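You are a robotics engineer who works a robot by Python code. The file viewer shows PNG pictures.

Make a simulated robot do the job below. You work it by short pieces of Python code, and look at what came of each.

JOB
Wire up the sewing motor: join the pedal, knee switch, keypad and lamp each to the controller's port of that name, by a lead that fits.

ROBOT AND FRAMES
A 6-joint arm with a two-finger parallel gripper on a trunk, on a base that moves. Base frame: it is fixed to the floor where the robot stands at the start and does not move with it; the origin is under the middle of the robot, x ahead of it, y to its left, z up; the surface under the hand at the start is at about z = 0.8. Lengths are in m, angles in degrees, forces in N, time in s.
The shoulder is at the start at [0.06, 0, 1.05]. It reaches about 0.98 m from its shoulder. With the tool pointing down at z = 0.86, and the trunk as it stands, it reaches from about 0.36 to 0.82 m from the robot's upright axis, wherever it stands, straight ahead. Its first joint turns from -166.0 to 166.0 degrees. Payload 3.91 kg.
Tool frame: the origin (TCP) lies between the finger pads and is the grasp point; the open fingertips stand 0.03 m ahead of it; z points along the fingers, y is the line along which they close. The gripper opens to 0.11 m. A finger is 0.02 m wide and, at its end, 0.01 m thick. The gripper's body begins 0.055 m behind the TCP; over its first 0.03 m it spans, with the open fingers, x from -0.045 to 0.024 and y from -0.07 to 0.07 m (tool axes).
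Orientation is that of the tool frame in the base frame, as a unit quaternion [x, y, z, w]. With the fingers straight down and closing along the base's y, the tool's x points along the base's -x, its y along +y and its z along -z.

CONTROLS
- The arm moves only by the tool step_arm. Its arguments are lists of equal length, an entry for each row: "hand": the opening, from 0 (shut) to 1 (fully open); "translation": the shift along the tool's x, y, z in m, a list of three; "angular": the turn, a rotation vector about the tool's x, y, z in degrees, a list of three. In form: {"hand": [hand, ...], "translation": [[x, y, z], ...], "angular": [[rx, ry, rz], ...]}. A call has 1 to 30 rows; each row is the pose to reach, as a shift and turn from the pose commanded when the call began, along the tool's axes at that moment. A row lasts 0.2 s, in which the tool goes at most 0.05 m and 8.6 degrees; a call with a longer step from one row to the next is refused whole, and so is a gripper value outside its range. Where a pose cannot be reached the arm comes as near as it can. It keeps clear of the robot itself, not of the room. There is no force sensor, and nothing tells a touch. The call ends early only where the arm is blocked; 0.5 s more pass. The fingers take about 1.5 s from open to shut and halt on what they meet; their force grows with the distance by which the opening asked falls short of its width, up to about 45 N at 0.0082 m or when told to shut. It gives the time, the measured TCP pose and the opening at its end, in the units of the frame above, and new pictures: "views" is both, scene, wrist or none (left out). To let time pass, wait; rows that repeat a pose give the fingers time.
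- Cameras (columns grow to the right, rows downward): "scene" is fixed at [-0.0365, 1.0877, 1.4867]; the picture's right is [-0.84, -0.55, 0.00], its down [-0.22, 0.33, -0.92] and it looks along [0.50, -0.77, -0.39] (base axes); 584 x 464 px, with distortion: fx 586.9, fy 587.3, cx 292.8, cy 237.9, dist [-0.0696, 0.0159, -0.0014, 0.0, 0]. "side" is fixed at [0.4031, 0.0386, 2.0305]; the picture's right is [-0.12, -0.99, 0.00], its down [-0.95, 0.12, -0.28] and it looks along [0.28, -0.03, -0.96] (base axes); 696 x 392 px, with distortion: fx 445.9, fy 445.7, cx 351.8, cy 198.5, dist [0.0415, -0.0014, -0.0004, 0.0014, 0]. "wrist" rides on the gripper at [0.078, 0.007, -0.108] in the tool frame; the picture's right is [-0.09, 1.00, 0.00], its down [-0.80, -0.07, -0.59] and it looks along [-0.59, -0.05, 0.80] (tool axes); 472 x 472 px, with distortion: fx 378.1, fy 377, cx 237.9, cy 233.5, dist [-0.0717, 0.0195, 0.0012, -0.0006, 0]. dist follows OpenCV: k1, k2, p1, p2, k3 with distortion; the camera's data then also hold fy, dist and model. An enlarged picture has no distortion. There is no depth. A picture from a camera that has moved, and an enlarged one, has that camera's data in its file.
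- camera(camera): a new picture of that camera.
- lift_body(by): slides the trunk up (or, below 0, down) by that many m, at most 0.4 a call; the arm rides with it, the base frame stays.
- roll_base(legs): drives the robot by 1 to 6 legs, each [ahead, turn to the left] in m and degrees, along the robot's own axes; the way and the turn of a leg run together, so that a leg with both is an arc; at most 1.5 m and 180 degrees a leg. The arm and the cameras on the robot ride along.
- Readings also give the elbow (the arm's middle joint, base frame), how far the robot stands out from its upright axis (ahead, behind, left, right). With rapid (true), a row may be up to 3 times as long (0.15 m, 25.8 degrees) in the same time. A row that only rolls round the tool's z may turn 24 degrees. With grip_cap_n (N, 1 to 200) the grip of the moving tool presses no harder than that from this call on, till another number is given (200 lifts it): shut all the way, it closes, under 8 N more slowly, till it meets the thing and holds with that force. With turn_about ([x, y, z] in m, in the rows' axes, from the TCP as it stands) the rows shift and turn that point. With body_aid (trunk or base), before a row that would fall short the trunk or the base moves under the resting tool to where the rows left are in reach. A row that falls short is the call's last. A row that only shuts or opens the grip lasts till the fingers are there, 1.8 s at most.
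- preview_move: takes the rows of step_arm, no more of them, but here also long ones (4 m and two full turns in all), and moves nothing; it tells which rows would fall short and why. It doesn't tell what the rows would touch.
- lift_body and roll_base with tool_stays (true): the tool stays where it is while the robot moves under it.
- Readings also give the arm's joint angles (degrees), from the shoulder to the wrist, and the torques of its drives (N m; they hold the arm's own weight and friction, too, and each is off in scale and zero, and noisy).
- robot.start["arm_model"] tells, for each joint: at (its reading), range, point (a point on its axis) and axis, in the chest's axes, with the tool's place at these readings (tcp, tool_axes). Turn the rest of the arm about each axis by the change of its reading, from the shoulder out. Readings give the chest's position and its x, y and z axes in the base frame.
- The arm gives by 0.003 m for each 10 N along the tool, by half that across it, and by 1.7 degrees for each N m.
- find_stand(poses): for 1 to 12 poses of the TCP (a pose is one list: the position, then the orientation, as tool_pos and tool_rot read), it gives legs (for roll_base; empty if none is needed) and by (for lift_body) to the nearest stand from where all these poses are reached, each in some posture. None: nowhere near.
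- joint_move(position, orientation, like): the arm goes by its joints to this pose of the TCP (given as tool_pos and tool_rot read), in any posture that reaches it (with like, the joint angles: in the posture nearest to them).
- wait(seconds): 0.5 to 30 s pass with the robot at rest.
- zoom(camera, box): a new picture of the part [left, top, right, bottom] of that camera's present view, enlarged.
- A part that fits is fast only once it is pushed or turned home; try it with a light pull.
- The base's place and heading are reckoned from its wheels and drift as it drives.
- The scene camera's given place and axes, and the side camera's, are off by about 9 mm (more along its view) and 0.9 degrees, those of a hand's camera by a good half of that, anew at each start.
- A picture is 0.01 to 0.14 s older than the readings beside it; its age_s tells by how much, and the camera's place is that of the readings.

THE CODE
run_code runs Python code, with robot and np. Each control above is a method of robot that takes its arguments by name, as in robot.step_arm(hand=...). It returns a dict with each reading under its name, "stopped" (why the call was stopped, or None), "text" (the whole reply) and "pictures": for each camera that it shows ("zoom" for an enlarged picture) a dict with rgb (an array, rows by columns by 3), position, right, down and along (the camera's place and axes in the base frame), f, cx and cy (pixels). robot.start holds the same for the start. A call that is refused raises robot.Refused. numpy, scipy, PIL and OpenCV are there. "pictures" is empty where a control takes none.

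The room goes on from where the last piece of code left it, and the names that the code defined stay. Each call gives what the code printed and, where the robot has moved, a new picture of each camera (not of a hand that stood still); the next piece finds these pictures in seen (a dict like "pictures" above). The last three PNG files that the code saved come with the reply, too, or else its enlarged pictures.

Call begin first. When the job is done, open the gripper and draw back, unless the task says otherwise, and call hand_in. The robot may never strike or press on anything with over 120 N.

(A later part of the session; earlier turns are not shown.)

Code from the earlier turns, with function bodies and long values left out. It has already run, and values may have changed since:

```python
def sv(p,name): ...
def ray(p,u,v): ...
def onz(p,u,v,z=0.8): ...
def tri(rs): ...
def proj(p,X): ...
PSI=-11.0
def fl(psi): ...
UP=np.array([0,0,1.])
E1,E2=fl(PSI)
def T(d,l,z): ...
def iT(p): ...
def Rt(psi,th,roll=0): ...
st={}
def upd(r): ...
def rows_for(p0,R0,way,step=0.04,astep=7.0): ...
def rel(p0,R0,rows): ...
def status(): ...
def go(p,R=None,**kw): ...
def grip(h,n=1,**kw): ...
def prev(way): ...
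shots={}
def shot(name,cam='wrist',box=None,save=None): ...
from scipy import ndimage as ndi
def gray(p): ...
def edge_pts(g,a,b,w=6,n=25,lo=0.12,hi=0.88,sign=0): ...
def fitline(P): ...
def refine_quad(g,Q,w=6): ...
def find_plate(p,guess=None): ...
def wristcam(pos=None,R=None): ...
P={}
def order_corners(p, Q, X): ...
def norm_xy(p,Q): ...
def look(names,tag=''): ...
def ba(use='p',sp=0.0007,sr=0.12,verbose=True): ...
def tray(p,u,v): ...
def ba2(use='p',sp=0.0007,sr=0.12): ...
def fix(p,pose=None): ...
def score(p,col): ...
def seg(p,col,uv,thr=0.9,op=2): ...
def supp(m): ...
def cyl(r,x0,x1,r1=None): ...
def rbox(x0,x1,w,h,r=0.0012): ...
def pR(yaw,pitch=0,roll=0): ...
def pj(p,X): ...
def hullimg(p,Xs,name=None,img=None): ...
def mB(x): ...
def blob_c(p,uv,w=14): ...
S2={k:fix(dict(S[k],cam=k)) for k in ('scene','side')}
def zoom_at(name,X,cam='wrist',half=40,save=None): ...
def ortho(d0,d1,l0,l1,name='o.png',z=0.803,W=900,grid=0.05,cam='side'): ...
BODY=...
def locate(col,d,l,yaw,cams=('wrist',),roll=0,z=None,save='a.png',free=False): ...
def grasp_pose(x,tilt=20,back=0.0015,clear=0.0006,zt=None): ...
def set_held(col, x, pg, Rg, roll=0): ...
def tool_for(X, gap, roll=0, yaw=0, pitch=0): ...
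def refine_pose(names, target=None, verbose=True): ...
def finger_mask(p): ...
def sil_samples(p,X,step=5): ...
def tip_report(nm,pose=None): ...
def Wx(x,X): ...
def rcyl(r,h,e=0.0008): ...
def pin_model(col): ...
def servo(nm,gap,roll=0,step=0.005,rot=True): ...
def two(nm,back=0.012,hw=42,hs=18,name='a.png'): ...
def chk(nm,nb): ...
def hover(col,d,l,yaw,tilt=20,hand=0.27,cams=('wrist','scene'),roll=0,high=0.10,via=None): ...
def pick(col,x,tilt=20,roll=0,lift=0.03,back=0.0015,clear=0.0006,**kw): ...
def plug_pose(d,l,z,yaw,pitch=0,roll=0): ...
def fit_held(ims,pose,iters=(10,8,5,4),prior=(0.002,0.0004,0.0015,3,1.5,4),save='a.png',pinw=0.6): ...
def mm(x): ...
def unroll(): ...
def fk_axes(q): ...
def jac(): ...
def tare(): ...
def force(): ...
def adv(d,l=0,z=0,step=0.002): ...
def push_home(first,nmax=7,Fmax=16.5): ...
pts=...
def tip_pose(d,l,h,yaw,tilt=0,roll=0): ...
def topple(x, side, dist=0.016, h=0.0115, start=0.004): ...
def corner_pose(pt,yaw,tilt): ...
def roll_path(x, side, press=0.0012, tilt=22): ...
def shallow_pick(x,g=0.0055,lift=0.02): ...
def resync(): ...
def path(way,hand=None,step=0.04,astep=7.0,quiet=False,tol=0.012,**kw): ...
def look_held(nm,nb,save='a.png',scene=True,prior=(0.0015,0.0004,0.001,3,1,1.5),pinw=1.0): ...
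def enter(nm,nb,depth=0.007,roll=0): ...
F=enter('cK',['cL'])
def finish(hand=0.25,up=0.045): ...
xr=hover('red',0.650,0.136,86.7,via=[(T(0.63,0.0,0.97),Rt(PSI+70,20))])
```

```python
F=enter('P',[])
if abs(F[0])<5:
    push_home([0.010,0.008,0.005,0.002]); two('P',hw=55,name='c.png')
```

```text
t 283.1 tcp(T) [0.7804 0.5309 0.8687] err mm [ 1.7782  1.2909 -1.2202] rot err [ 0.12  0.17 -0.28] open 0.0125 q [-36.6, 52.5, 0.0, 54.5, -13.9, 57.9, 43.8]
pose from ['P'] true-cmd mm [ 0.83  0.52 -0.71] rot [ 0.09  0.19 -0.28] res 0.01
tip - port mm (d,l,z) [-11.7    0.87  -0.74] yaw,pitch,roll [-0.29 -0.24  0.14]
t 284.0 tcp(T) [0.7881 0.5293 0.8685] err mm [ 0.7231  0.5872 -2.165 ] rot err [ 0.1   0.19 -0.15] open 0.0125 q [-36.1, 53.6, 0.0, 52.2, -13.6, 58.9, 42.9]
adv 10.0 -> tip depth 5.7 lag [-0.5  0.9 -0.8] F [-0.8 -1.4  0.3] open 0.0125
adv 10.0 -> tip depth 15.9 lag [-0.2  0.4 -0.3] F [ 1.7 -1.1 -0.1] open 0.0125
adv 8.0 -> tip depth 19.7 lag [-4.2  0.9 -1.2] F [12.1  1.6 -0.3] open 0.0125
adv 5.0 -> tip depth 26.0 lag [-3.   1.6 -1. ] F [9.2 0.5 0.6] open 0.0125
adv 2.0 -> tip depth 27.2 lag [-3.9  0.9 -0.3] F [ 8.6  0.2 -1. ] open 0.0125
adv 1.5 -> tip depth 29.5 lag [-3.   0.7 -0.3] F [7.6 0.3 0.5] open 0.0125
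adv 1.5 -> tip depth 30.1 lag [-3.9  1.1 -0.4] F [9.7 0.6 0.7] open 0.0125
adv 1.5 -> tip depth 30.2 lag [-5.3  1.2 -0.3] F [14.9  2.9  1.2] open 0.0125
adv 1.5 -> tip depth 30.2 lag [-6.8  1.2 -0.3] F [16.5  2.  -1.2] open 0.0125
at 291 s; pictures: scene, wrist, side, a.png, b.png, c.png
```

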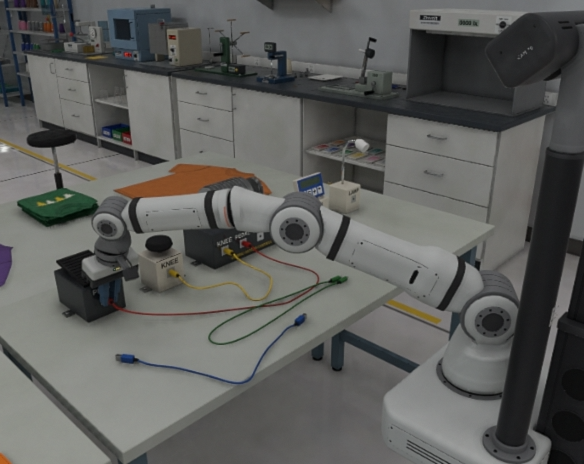

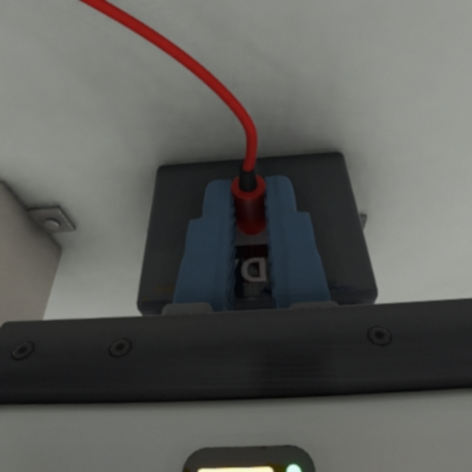

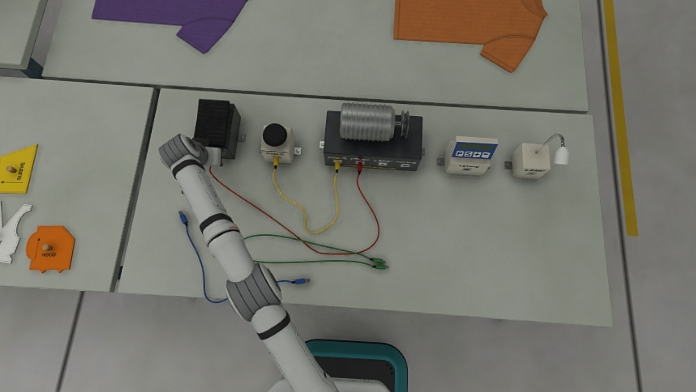

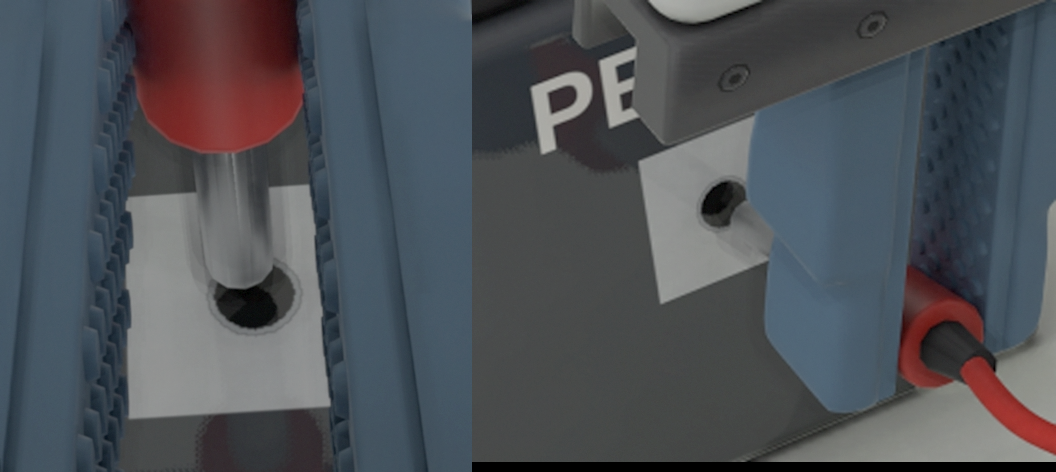

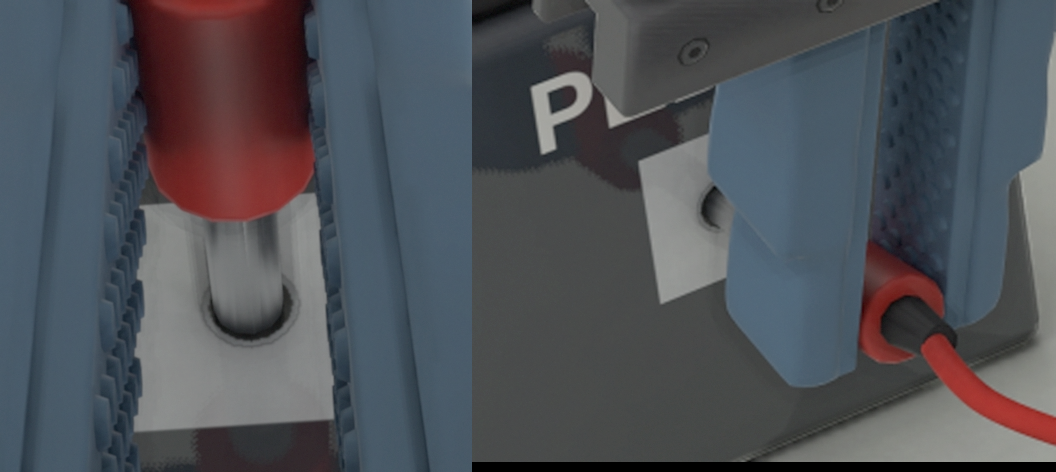

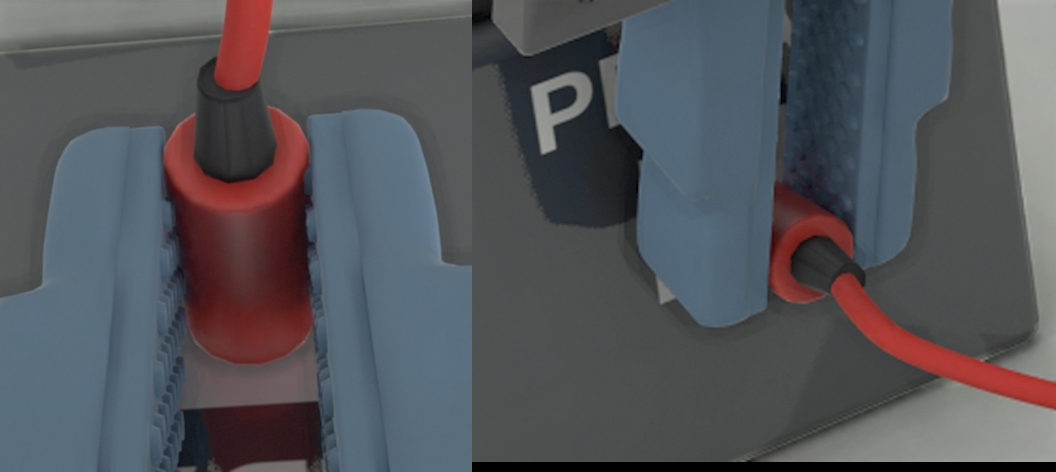

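```python
finish(); two('P',hw=55,hs=25)
path([(T(0.70,0.50,0.97),Rt(PSI,20)),(T(0.62,0.20,0.98),Rt(PSI-40,15)),(T(0.56,0.10,0.92),Rt(PSI-85,10))])
shot('t',save='b.png')
ortho(0.42,0.88,-0.1,0.72,'c.png',W=1020,grid=0.1,cam='scene')
```

```text
adv -7.0 -> tip depth 30.1 lag [-0.1  1.  -0.7] F [ 1.6 -1.4  1. ] open 0.0125
adv 6.5 -> tip depth 30.2 lag [-6.3  1.2 -0.3] F [16.7  2.3  0.6] open 0.0125
adv -5.2 -> tip depth 30.2 lag [-1.3  1.2 -0.6] F [4.1 0.6 0.2] open 0.0125
t 293.5 tcp(T) [0.8215 0.53   0.8689] err mm [-1.2066  1.2695 -1.765 ] rot err [ 0.09  0.19 -0.04] open 0.0275 q [-34.5, 61.4, 0.0, 37.0, -12.3, 66.1, 39.1]
t 298.9 tcp(T) [0.5613 0.1005 0.9204] err mm [1.3457 0.4555 0.4   ] rot err [0.01 0.06 0.22] open 0.0275 q [-4.0, 7.6, 0.0, 119.1, -12.4, 54.0, 97.0]
at 299 s; pictures: scene, wrist, side, a.png, b.png, c.png
```

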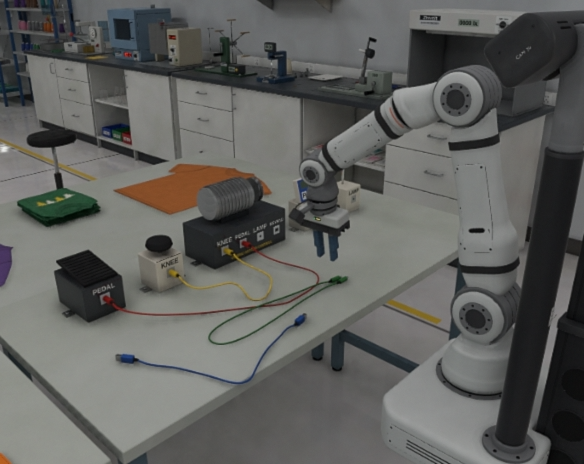

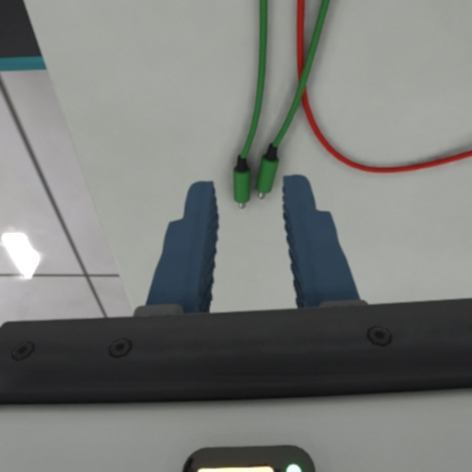

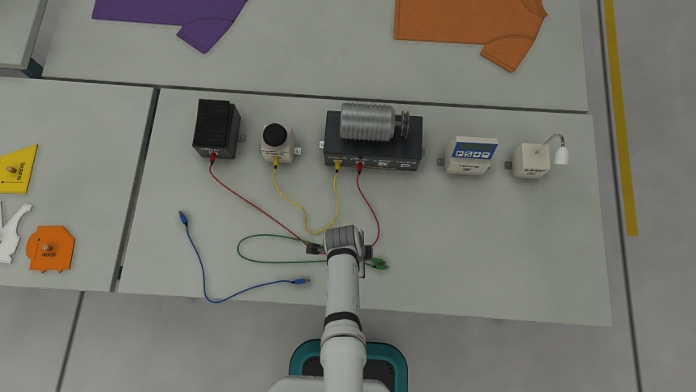

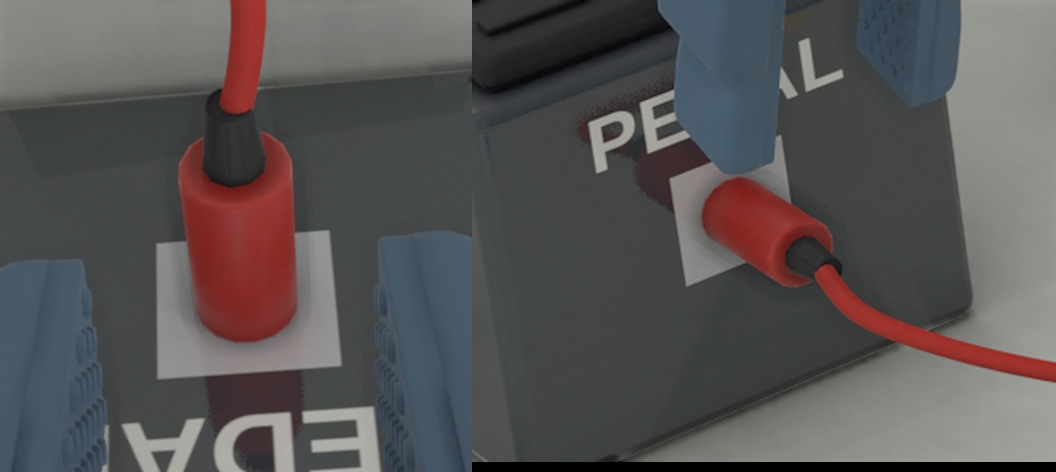

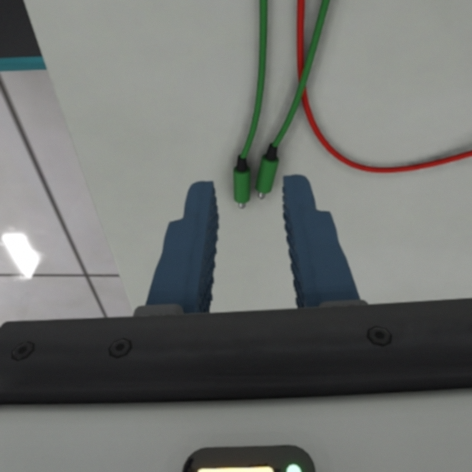

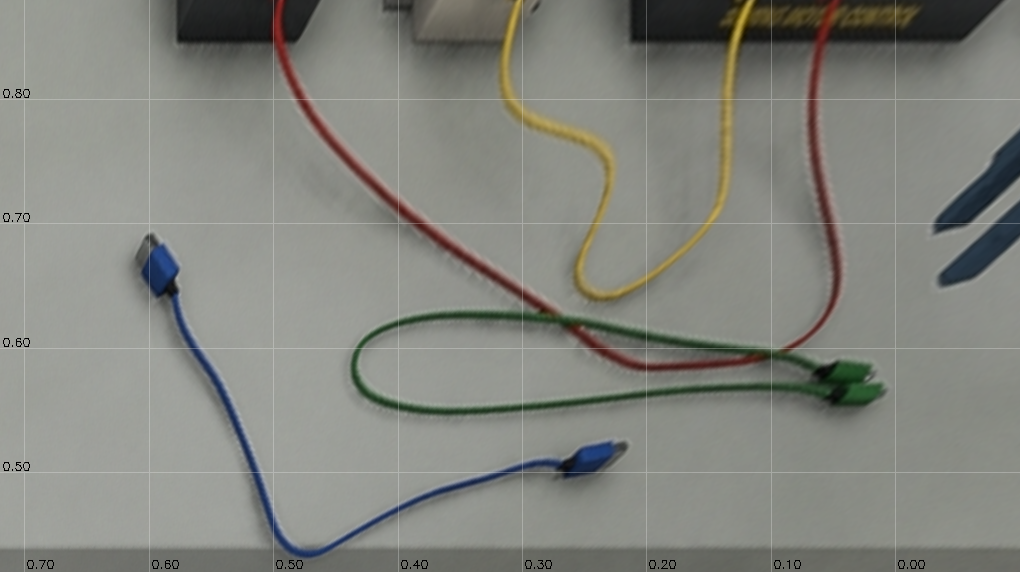

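```python
xb=hover('blue',0.510,0.2535,-76,tilt=20,high=0.08,cams=('wrist',))
pick('blue',xb,clear=0.001,lift=0.04)
path([plug_pose(0.51,0.29,0.93,-72),plug_pose(0.52,0.36,1.03,-60),plug_pose(0.53,0.43,1.09,-45,15)],step=0.02,astep=5)
r=upd(robot.lift_body(by=0.10)); st['cp']=st['cp']+0.10*UP; status()
zoom_at('t',T(0.56,0.47,0.98),'scene',150,save='b.png');
```

```text
t 301.1 tcp(T) [0.5062 0.2641 0.8565] err mm [-0.9549 -0.7708 -0.9084] rot err [ 0.04  0.25 -0.17] open 0.0291 q [-33.3, 14.3, 0.0, 123.6, -23.8, 51.9, 126.6]
blue at [  0.5049   0.2512   0.808  -78.6415  -0.9889   0.9998   1.004    0.4171] res px 0.41309467452720317
t 302.7 tcp(T) [0.5033 0.2635 0.8331] err mm [0.6541 0.7148 0.2916] rot err [-0.05  0.4   0.06] open 0.0291 q [-33.3, 16.8, 0.0, 125.1, -24.5, 49.0, 130.5]
t 303.4 tcp(T) [0.5034 0.2636 0.8335] err mm [0.7332 0.832  0.6916] rot err [-0.05  0.4   0.06] open 0.0106 q [-33.3, 16.8, 0.0, 125.0, -24.5, 49.0, 130.5]
t 304.7 tcp(T) [0.5024 0.2636 0.8725] err mm [-0.1884  0.8566 -0.3084] rot err [-0.05  0.4   0.06] open 0.0106 q [-33.4, 12.6, 0.0, 122.9, -22.4, 54.9, 127.3]
t 308.5 tcp(T) [0.5175 0.4422 1.1099] err mm [ 0.1472 -0.4346 -1.2124] rot err [0.03 0.08 0.12] open 0.0106 q [-55.4, 14.9, 0.0, 84.0, -34.3, 89.1, 104.1]
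t 310.4 tcp(T) [0.5179 0.4436 1.2095] err mm [ 0.4881  0.956  -1.6124] rot err [0.03 0.08 0.12] open 0.0106 q [-55.4, 14.9, 0.0, 83.8, -34.2, 89.2, 104.0]
at 310 s; pictures: scene, wrist, side, a.png, b.png
```

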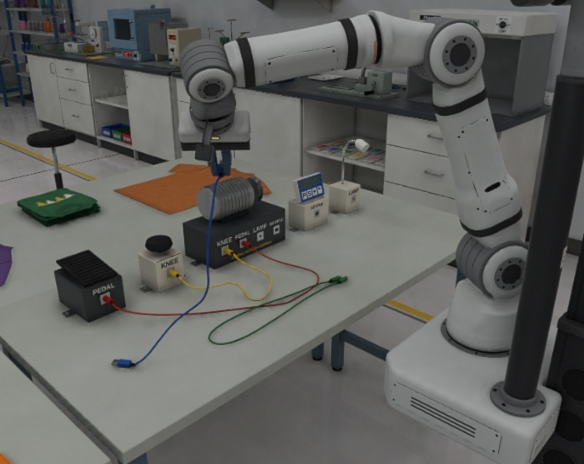

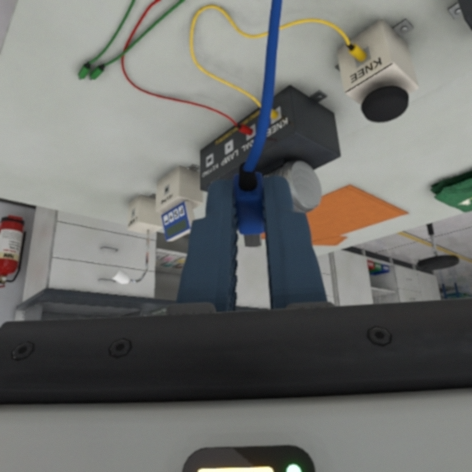

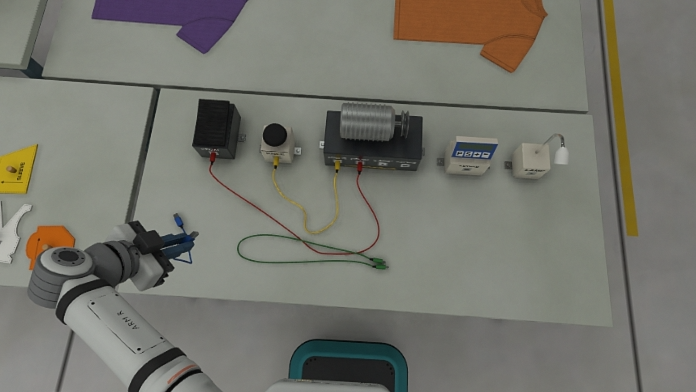

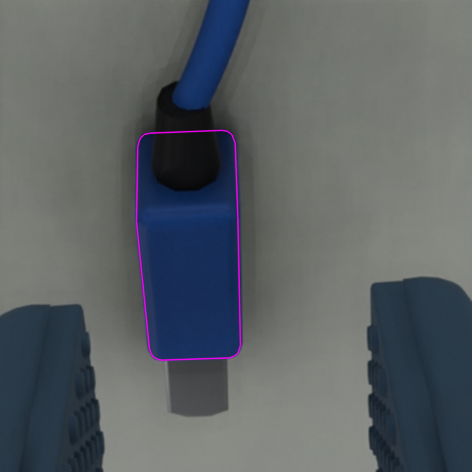

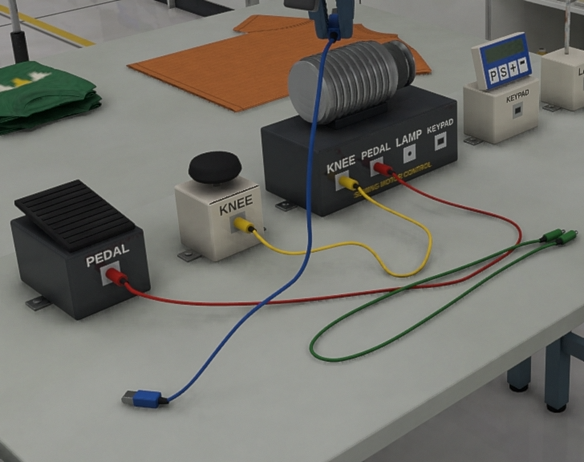

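```python
zoom_at('t',T(0.645,0.605,0.81),'scene',20,save='a.png')
go(*plug_pose(0.58,0.50,1.20,-25,25),step=0.012,astep=4)
r=upd(robot.lift_body(by=0.16)); st['cp']=st['cp']+0.16*UP; status()
upd(robot.wait(seconds=3))
zoom_at('t',T(0.57,0.51,0.90),'scene',70,save='b.png');
```

```text
t 312.4 tcp(T) [0.5614 0.5097 1.2167] err mm [ 0.6017  0.7061 -0.995 ] rot err [ 0.   -0.15 -0.05] open 0.0106 q [-58.4, 20.4, 0.0, 78.5, -45.7, 79.6, 92.3]
t 314.9 tcp(T) [0.5617 0.5102 1.3757] err mm [ 0.8989  1.2732 -1.995 ] rot err [-0.02  0.13 -0.08] open 0.0106 q [-58.3, 20.4, 0.0, 78.6, -45.7, 79.6, 92.3]
at 319 s; pictures: scene, wrist, side, a.png, b.png
```

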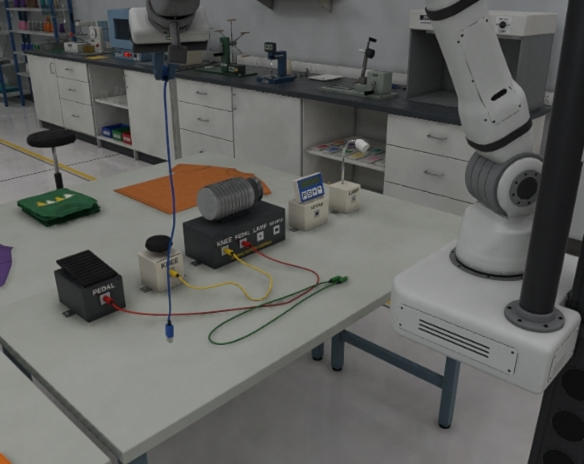

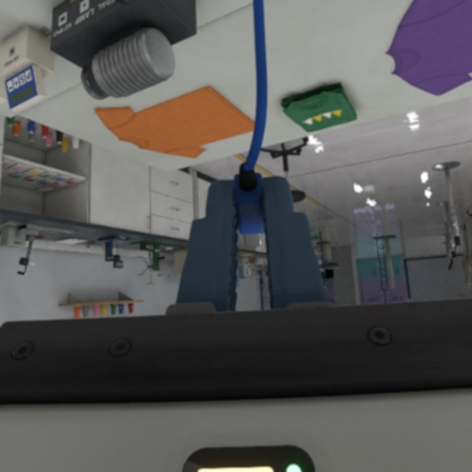

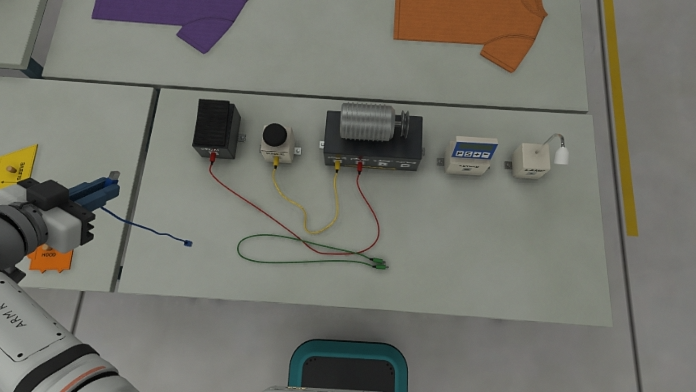

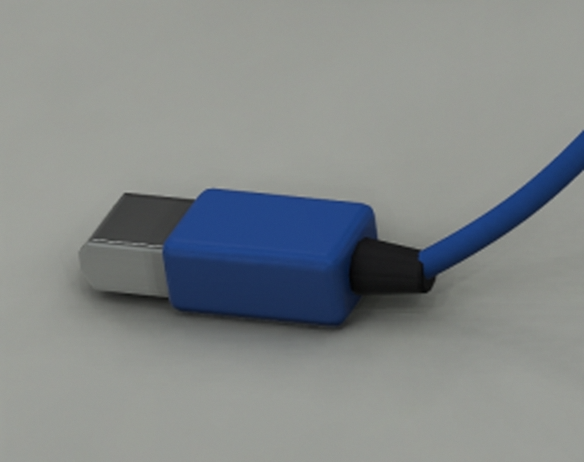

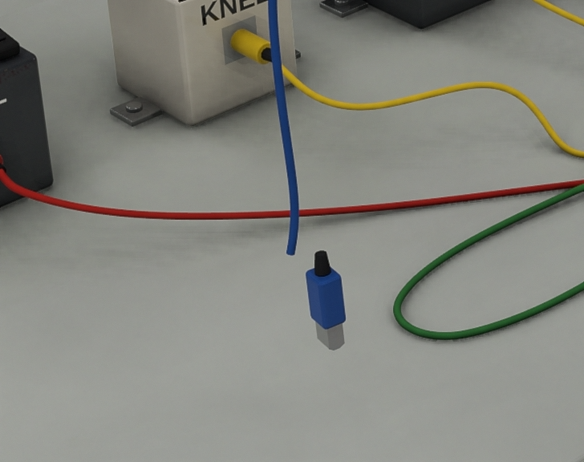

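```python
upd(robot.wait(seconds=10))
zoom_at('t',T(0.57,0.51,0.87),'scene',40,save='a.png')
upd(robot.wait(seconds=10))
zoom_at('t',T(0.57,0.51,0.87),'scene',40,save='b.png');
```

```text
at 343 s; pictures: scene, wrist, side, a.png, b.png
```

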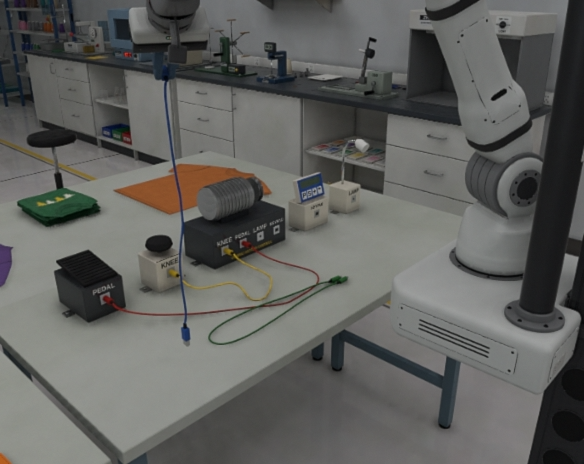

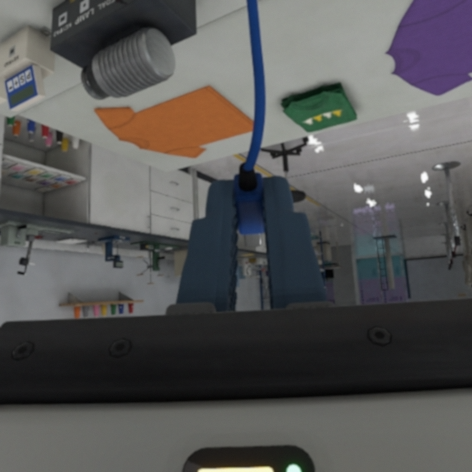

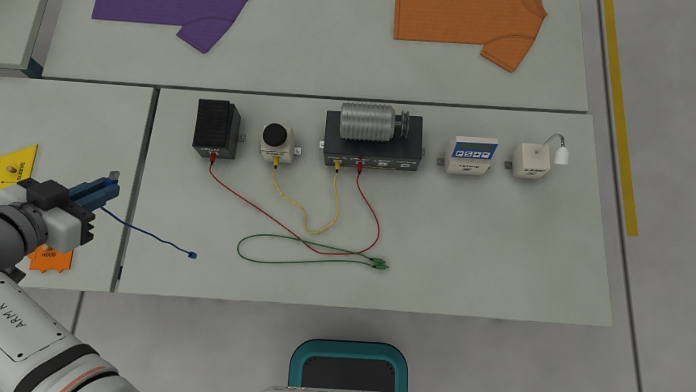

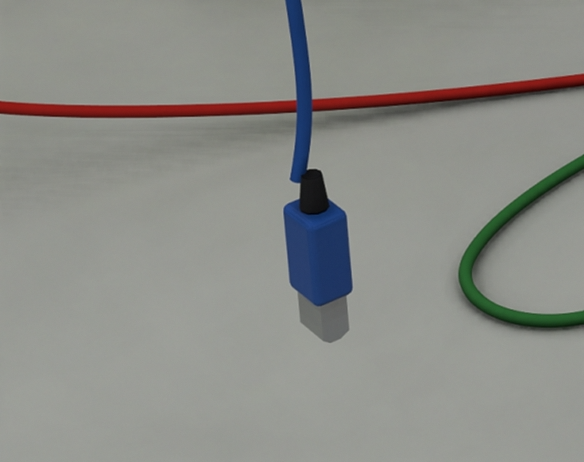

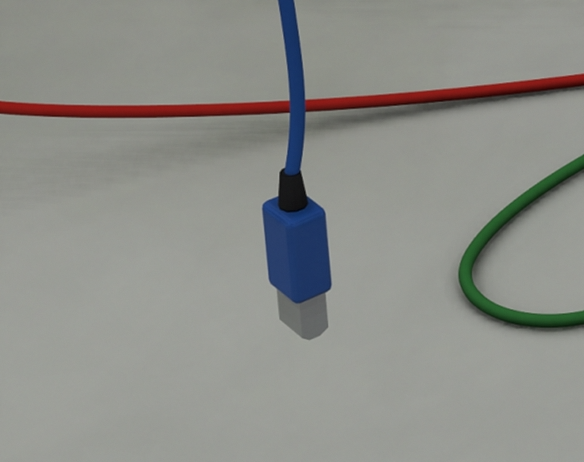

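```python
path([plug_pose(0.58,0.47,1.385,-25,25),plug_pose(0.60,0.10,1.385,-25,25),plug_pose(0.64,-0.06,1.385,-25,25),plug_pose(0.70,-0.12,1.37,-25,25)],step=0.012,astep=4)
upd(robot.wait(seconds=3))
zoom_at('t',T(0.67,-0.10,0.87),'scene',45,save='a.png');
```

```text
t 355.3 tcp(T) [ 0.6817 -0.1098  1.3876] err mm [ 0.9231  1.1821 -0.095 ] rot err [ 0.04 -0.05 -0.06] open 0.0106 q [21.5, 3.0, 0.0, 99.7, -5.7, 32.4, 7.9]
at 359 s; pictures: scene, wrist, side, a.png
```

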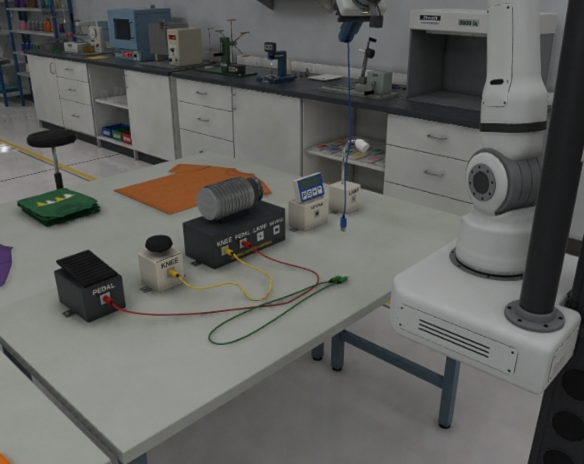

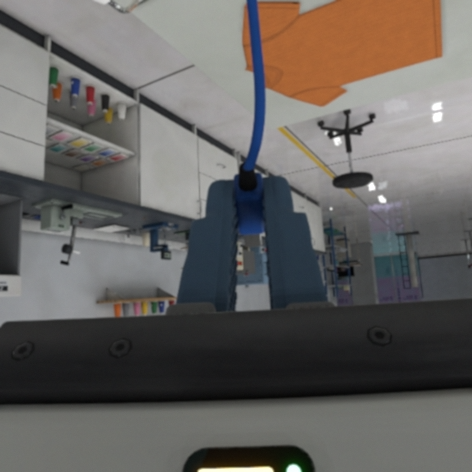

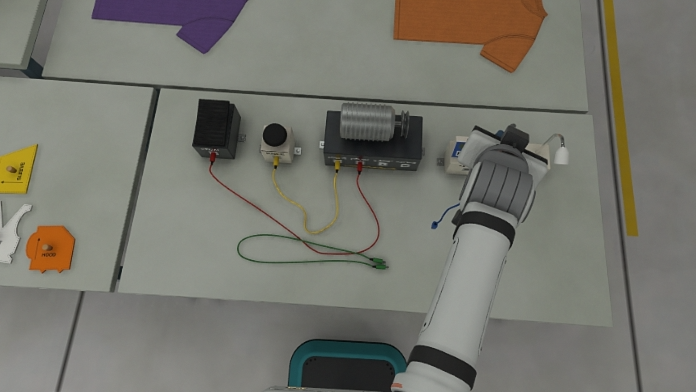

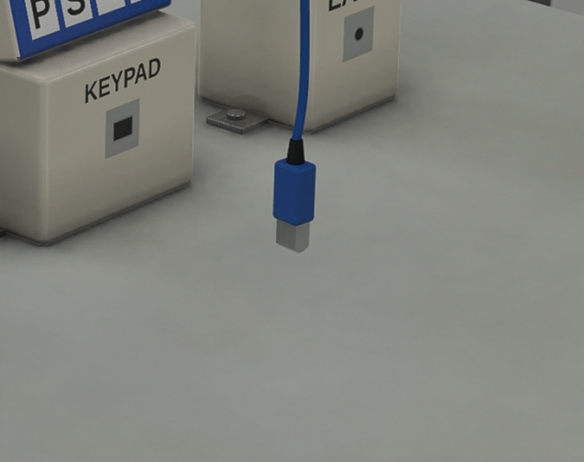

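```python
upd(robot.wait(seconds=2)); status()
def blob(p,col,uv):
    m=seg(p,col,uv,thr=1.1,op=4); return m,np.array(ndi.center_of_mass(m))[::-1]
pa=zoom_at('ha',T(0.67,-0.10,0.88),'scene',30); pb=zoom_at('hb',T(0.67,-0.10,0.88),'side',45)
ma,ca=blob(pa,'blue',pj(pa,T(0.67,-0.10,0.875))[0]); mb,cb=blob(pb,'blue',pj(pb,T(0.67,-0.10,0.875))[0])
X,e=tri([ray(pa,*ca),ray(pb,*cb)]); print(iT(X),e)
sv(pa,'a.png'); sv(pb,'b.png')
```

```text
t 362.0 tcp(T) [ 0.6819 -0.1099  1.3874] err mm [ 1.1385  1.1221 -0.295 ] rot err [ 0.08  0.09 -0.04] open 0.0106 q [21.5, 3.0, 0.0, 99.8, -5.7, 32.4, 7.9]
[ 0.6664 -0.0965  0.8929] [0.0003, 0.0003]
at 362 s; pictures: scene, wrist, side, a.png, b.png
```

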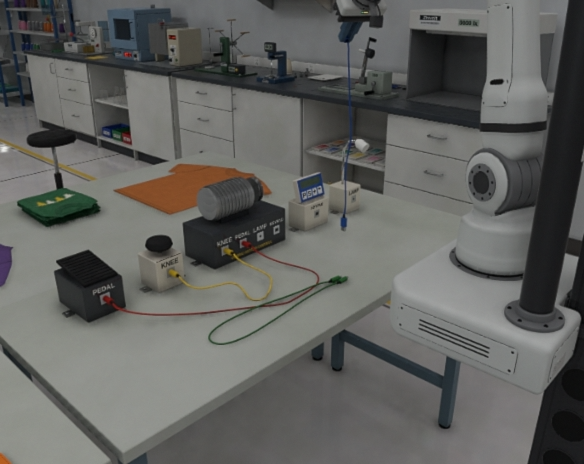

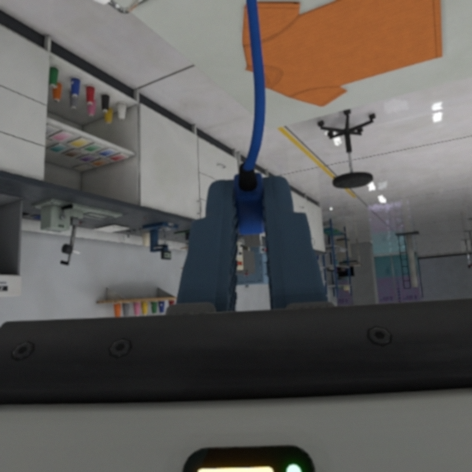

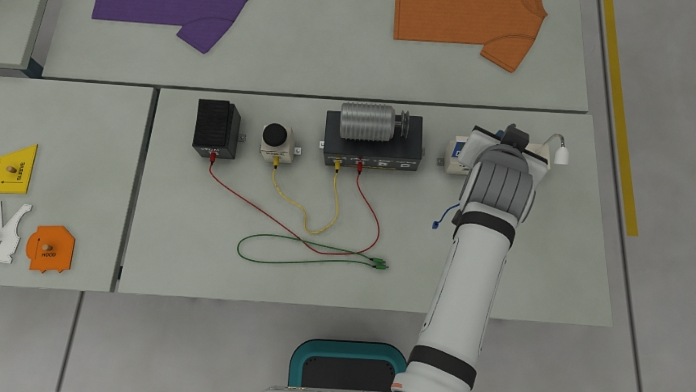

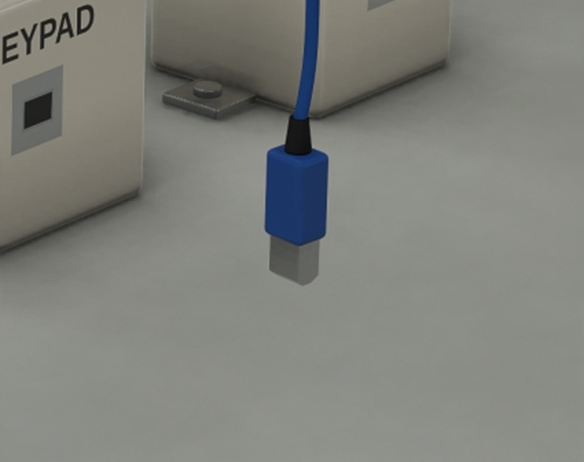

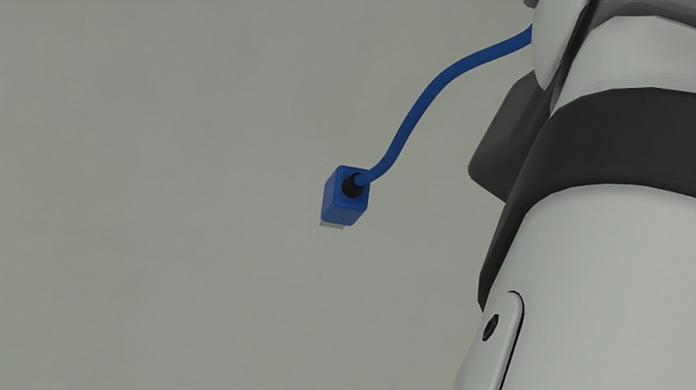

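```python
W=[plug_pose(0.705,-0.075,1.315,-25,25),plug_pose(0.70,-0.09,1.298,-28,25,5),plug_pose(0.695,-0.14,1.275,-40,25,20),plug_pose(0.685,-0.20,1.22,-55,25,38)]
prev(W)
path(W[:1],step=0.008,astep=4); path(W[1:],step=0.008,astep=4)
zoom_at('t',T(0.67,-0.08,0.82),'scene',30,save='a.png');
```

```text
every row is in reach
t 364.2 tcp(T) [ 0.6859 -0.0666  1.3308] err mm [ 0.1576 -0.6162 -1.895 ] rot err [ 0.   -0.15 -0.05] open 0.0106 q [15.5, 3.2, 0.0, 108.2, -17.3, 25.0, 23.1]
t 369.6 tcp(T) [ 0.6633 -0.1933  1.235 ] err mm [ 1.7711 -0.016   2.1098] rot err [-0.11  0.18 -0.07] open 0.0106 q [37.9, 13.1, 0.0, 118.7, 108.7, 22.1, -82.9]
at 370 s; pictures: scene, wrist, side, a.png
```

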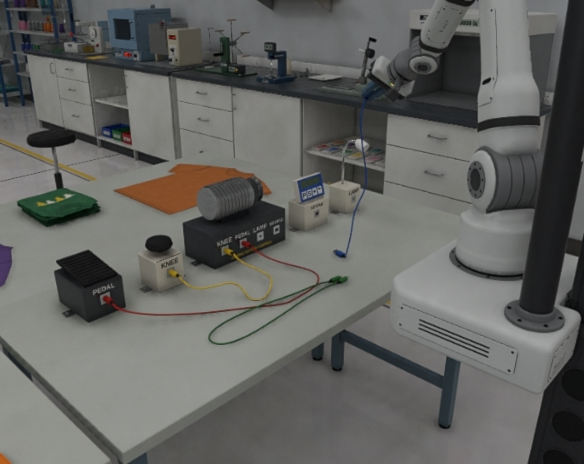

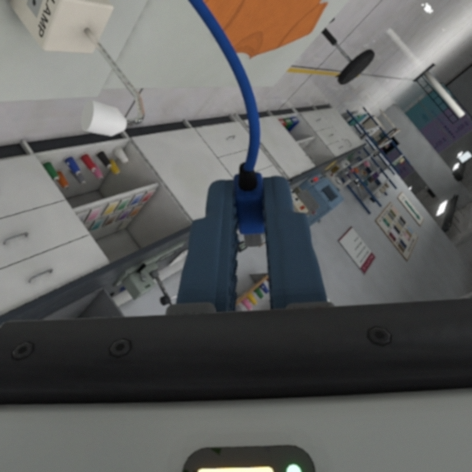

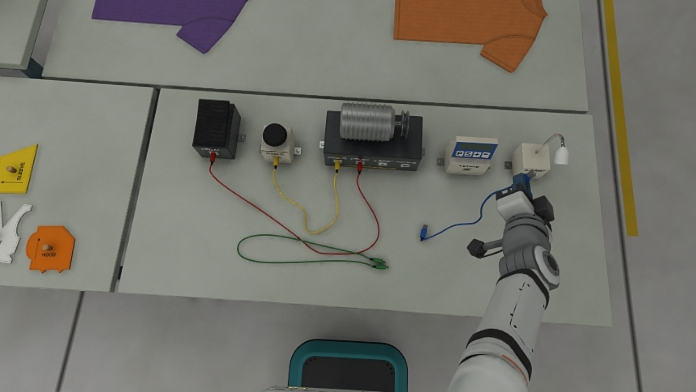

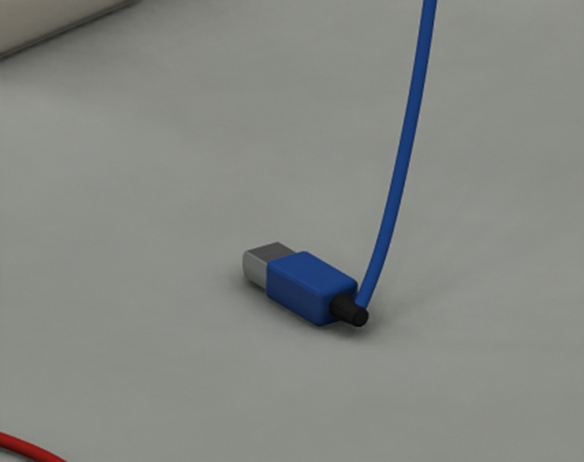

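```python
r=upd(robot.lift_body(by=-0.26,tool_stays=True)); status()
W=[plug_pose(0.60,-0.21,1.14,-70,20,45),plug_pose(0.56,-0.27,1.02,-85,15,55),plug_pose(0.57,-0.35,0.92,-80,5,65),plug_pose(0.60,-0.42,0.875,-65,0,60)]
prev(W)
path(W,step=0.012,astep=4)
zoom_at('t',T(0.62,-0.22,0.83),'scene',80,save='a.png');
```

```text
t 374.0 tcp(T) [ 0.6626 -0.1941  1.2334] err mm [ 1.1194 -0.8558  0.5098] rot err [-0.17  0.17  0.02] open 0.0106 q [37.8, 2.8, 0.0, 89.3, 35.4, 37.8, -2.2]
every row is in reach
t 383.2 tcp(T) [ 0.5761 -0.4186  0.8883] err mm [ 0.6504 -0.0803  0.7958] rot err [-0.11  0.11 -0.09] open 0.0106 q [65.8, 39.3, 0.0, 93.0, 81.9, 55.2, -45.2]
at 383 s; pictures: scene, wrist, side, a.png
```

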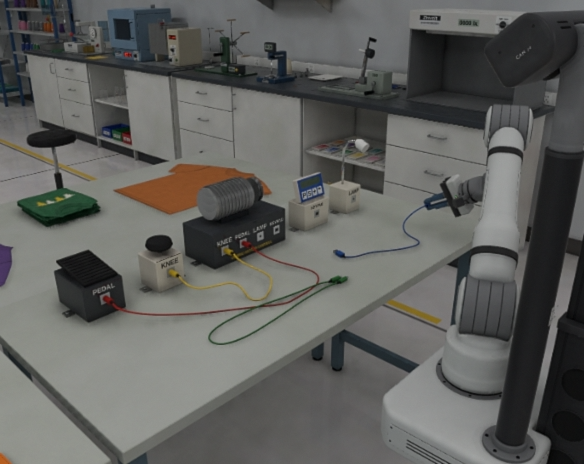

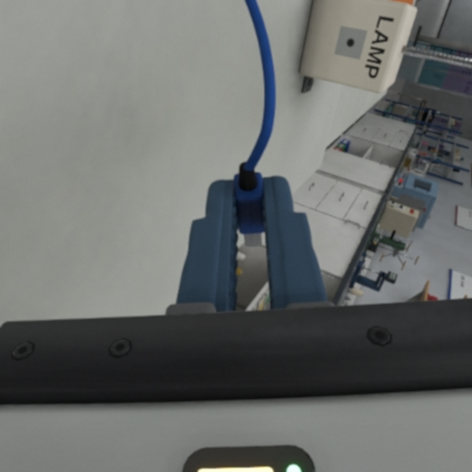

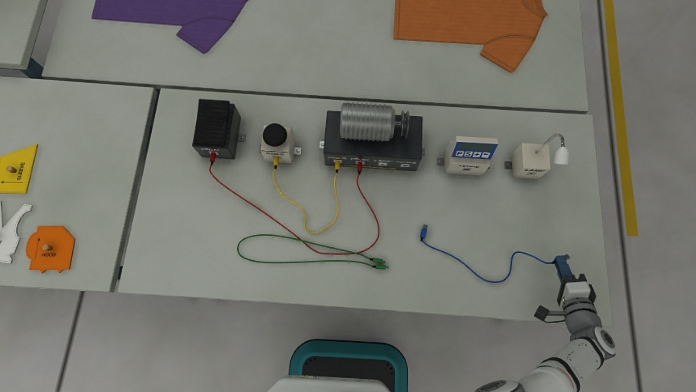

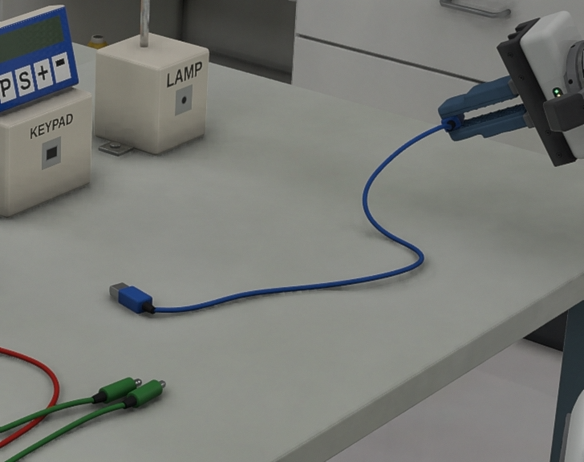

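```python
go(*plug_pose(0.605,-0.43,0.84,-65,0,50),step=0.01,astep=4)
Wz=(st['cp']+pts@st['cR'].T)[:,2]; dz=Wz[12:].min()-0.8040
print('lower by',dz,'body low then',Wz[:8].min()-dz,'rail',Wz[8:12].min()-dz)
assert Wz[:12].min()-dz>0.807
go(st['cp']-(dz-0.004)*UP,step=0.005); tare(); go(st['cp']-0.004*UP,step=0.002); print(force())
zoom_at('t',T(0.605,-0.43,0.815),'scene',20,save='a.png')
grip(0.135,n=3); print(force())
go(st['cp']-0.012*st['cR'][:,2],step=0.003)
go(st['cp']-0.03*st['cR'][:,2]+0.03*UP,step=0.012)
zoom_at('t',T(0.605,-0.43,0.815),'scene',20,save='b.png');
```

```text
t 384.4 tcp(T) [ 0.5834 -0.4279  0.8581] err mm [ 0.6886 -0.4137  2.0249] rot err [ 0.04  0.18 -0.07] open 0.0106 q [63.7, 41.0, 0.0, 90.3, 73.3, 47.5, -41.4]
lower by 0.019882237775575295 body low then 0.810514665256694 rail 0.8130583310986057
t 385.6 tcp(T) [ 0.5831 -0.4284  0.8398] err mm [ 0.3914 -0.9808 -0.3928] rot err [-0.03  0.11 -0.1 ] open 0.0106 q [63.7, 42.4, 0.0, 90.8, 75.0, 46.9, -43.9]
t 386.2 tcp(T) [ 0.5832 -0.427   0.8347] err mm [ 0.5169  0.4698 -1.4928] rot err [-0.03  0.11 -0.1 ] open 0.0106 q [63.7, 42.8, 0.0, 90.8, 75.3, 46.9, -44.3]
[-0.4964  0.1924  0.174 ]
t 387.4 tcp(T) [ 0.5832 -0.427   0.8347] err mm [ 0.5169  0.4698 -1.4928] rot err [-0.03  0.11 -0.1 ] open 0.015 q [63.7, 42.8, 0.0, 90.8, 75.3, 46.8, -44.3]
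[ 0.0023  0.3674 -0.2807]
t 388.5 tcp(T) [ 0.5735 -0.428   0.8433] err mm [ 0.4058 -0.6649 -0.1411] rot err [-0.03  0.11 -0.1 ] open 0.015 q [64.5, 41.6, 0.0, 91.7, 74.8, 47.5, -44.3]
t 389.8 tcp(T) [ 0.5505 -0.4274  0.8915] err mm [ 1.2736 -0.2226 -0.0618] rot err [ 0.01  0.28 -0.19] open 0.015 q [66.6, 36.4, 0.0, 92.7, 70.2, 50.2, -39.5]
at 390 s; pictures: scene, wrist, side, a.png, b.png
```

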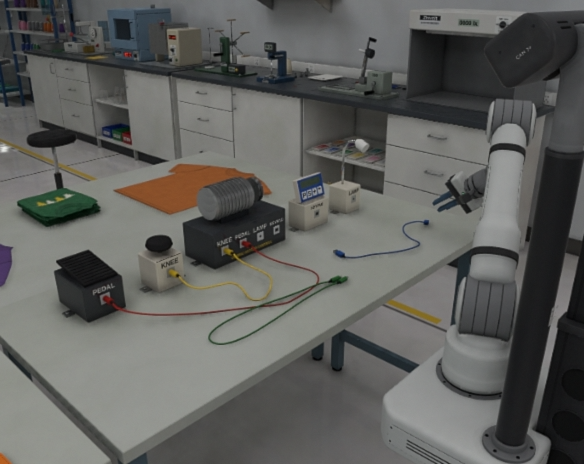

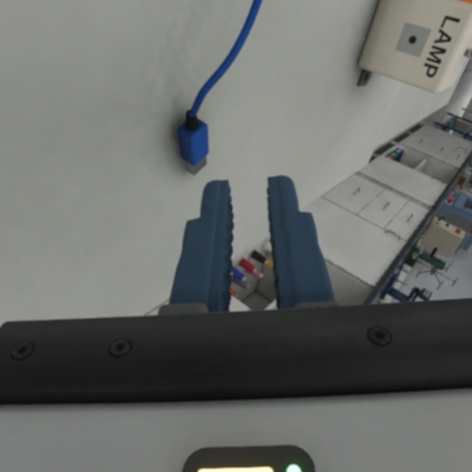

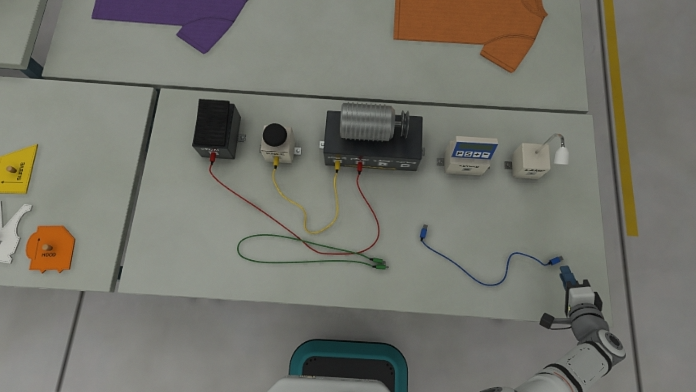

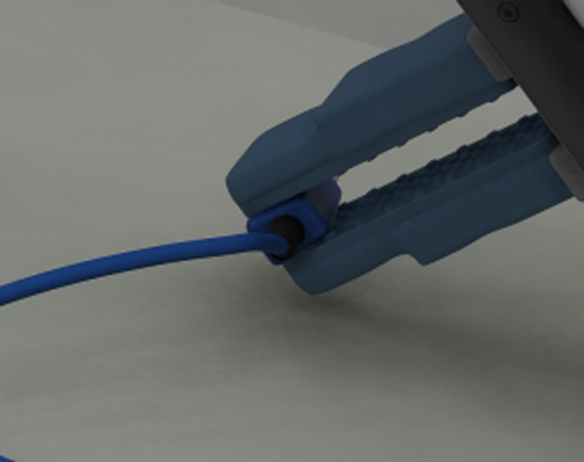

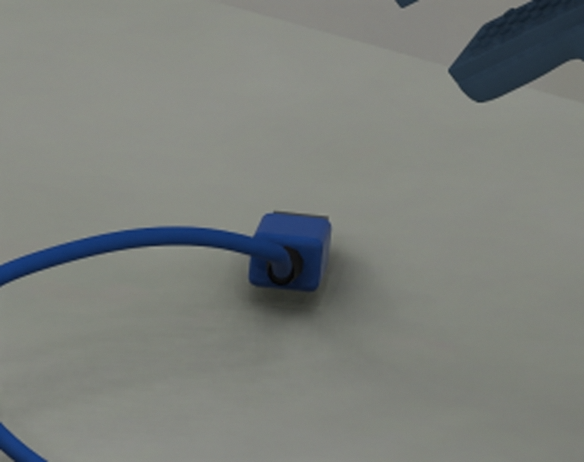

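```python
print(iT(onz(S2['side'],556,261,0.806)))
go(T(0.59,-0.42,0.93),Rt(PSI-68,20),astep=5,hand=0.29)
xb=hover('blue',0.612,-0.43,-68,hand=0.29,roll=90,high=0.06,cams=('wrist',))
p=fix(shots['loc_wrist'])
hullimg(p,[T(*xb[:3])+X@pR(PSI+xb[3],0,90).T for X in (BODY['blue'],pin_model('blue'))],'b.png');
```

```text
[ 0.6092 -0.4417  0.806 ]
t 392.5 tcp(T) [ 0.5902 -0.4208  0.9317] err mm [ 0.2384 -0.8086  1.7   ] rot err [ 0.02  0.28 -0.09] open 0.0317 q [48.5, 34.8, 0.0, 77.1, -9.3, 49.6, 25.1]
t 394.2 tcp(T) [ 0.6079 -0.4203  0.858 ] err mm [ 0.2777 -1.2395  0.5916] rot err [ 0.    0.29 -0.01] open 0.0317 q [47.3, 40.5, 0.0, 79.1, -11.0, 42.3, 28.4]
blue at [  0.6096  -0.4393   0.8054 -63.2574  -7.413    0.9997   0.9949  90.4475] res px 0.43360905102242275
at 394 s; pictures: scene, wrist, side, a.png, b.png
```

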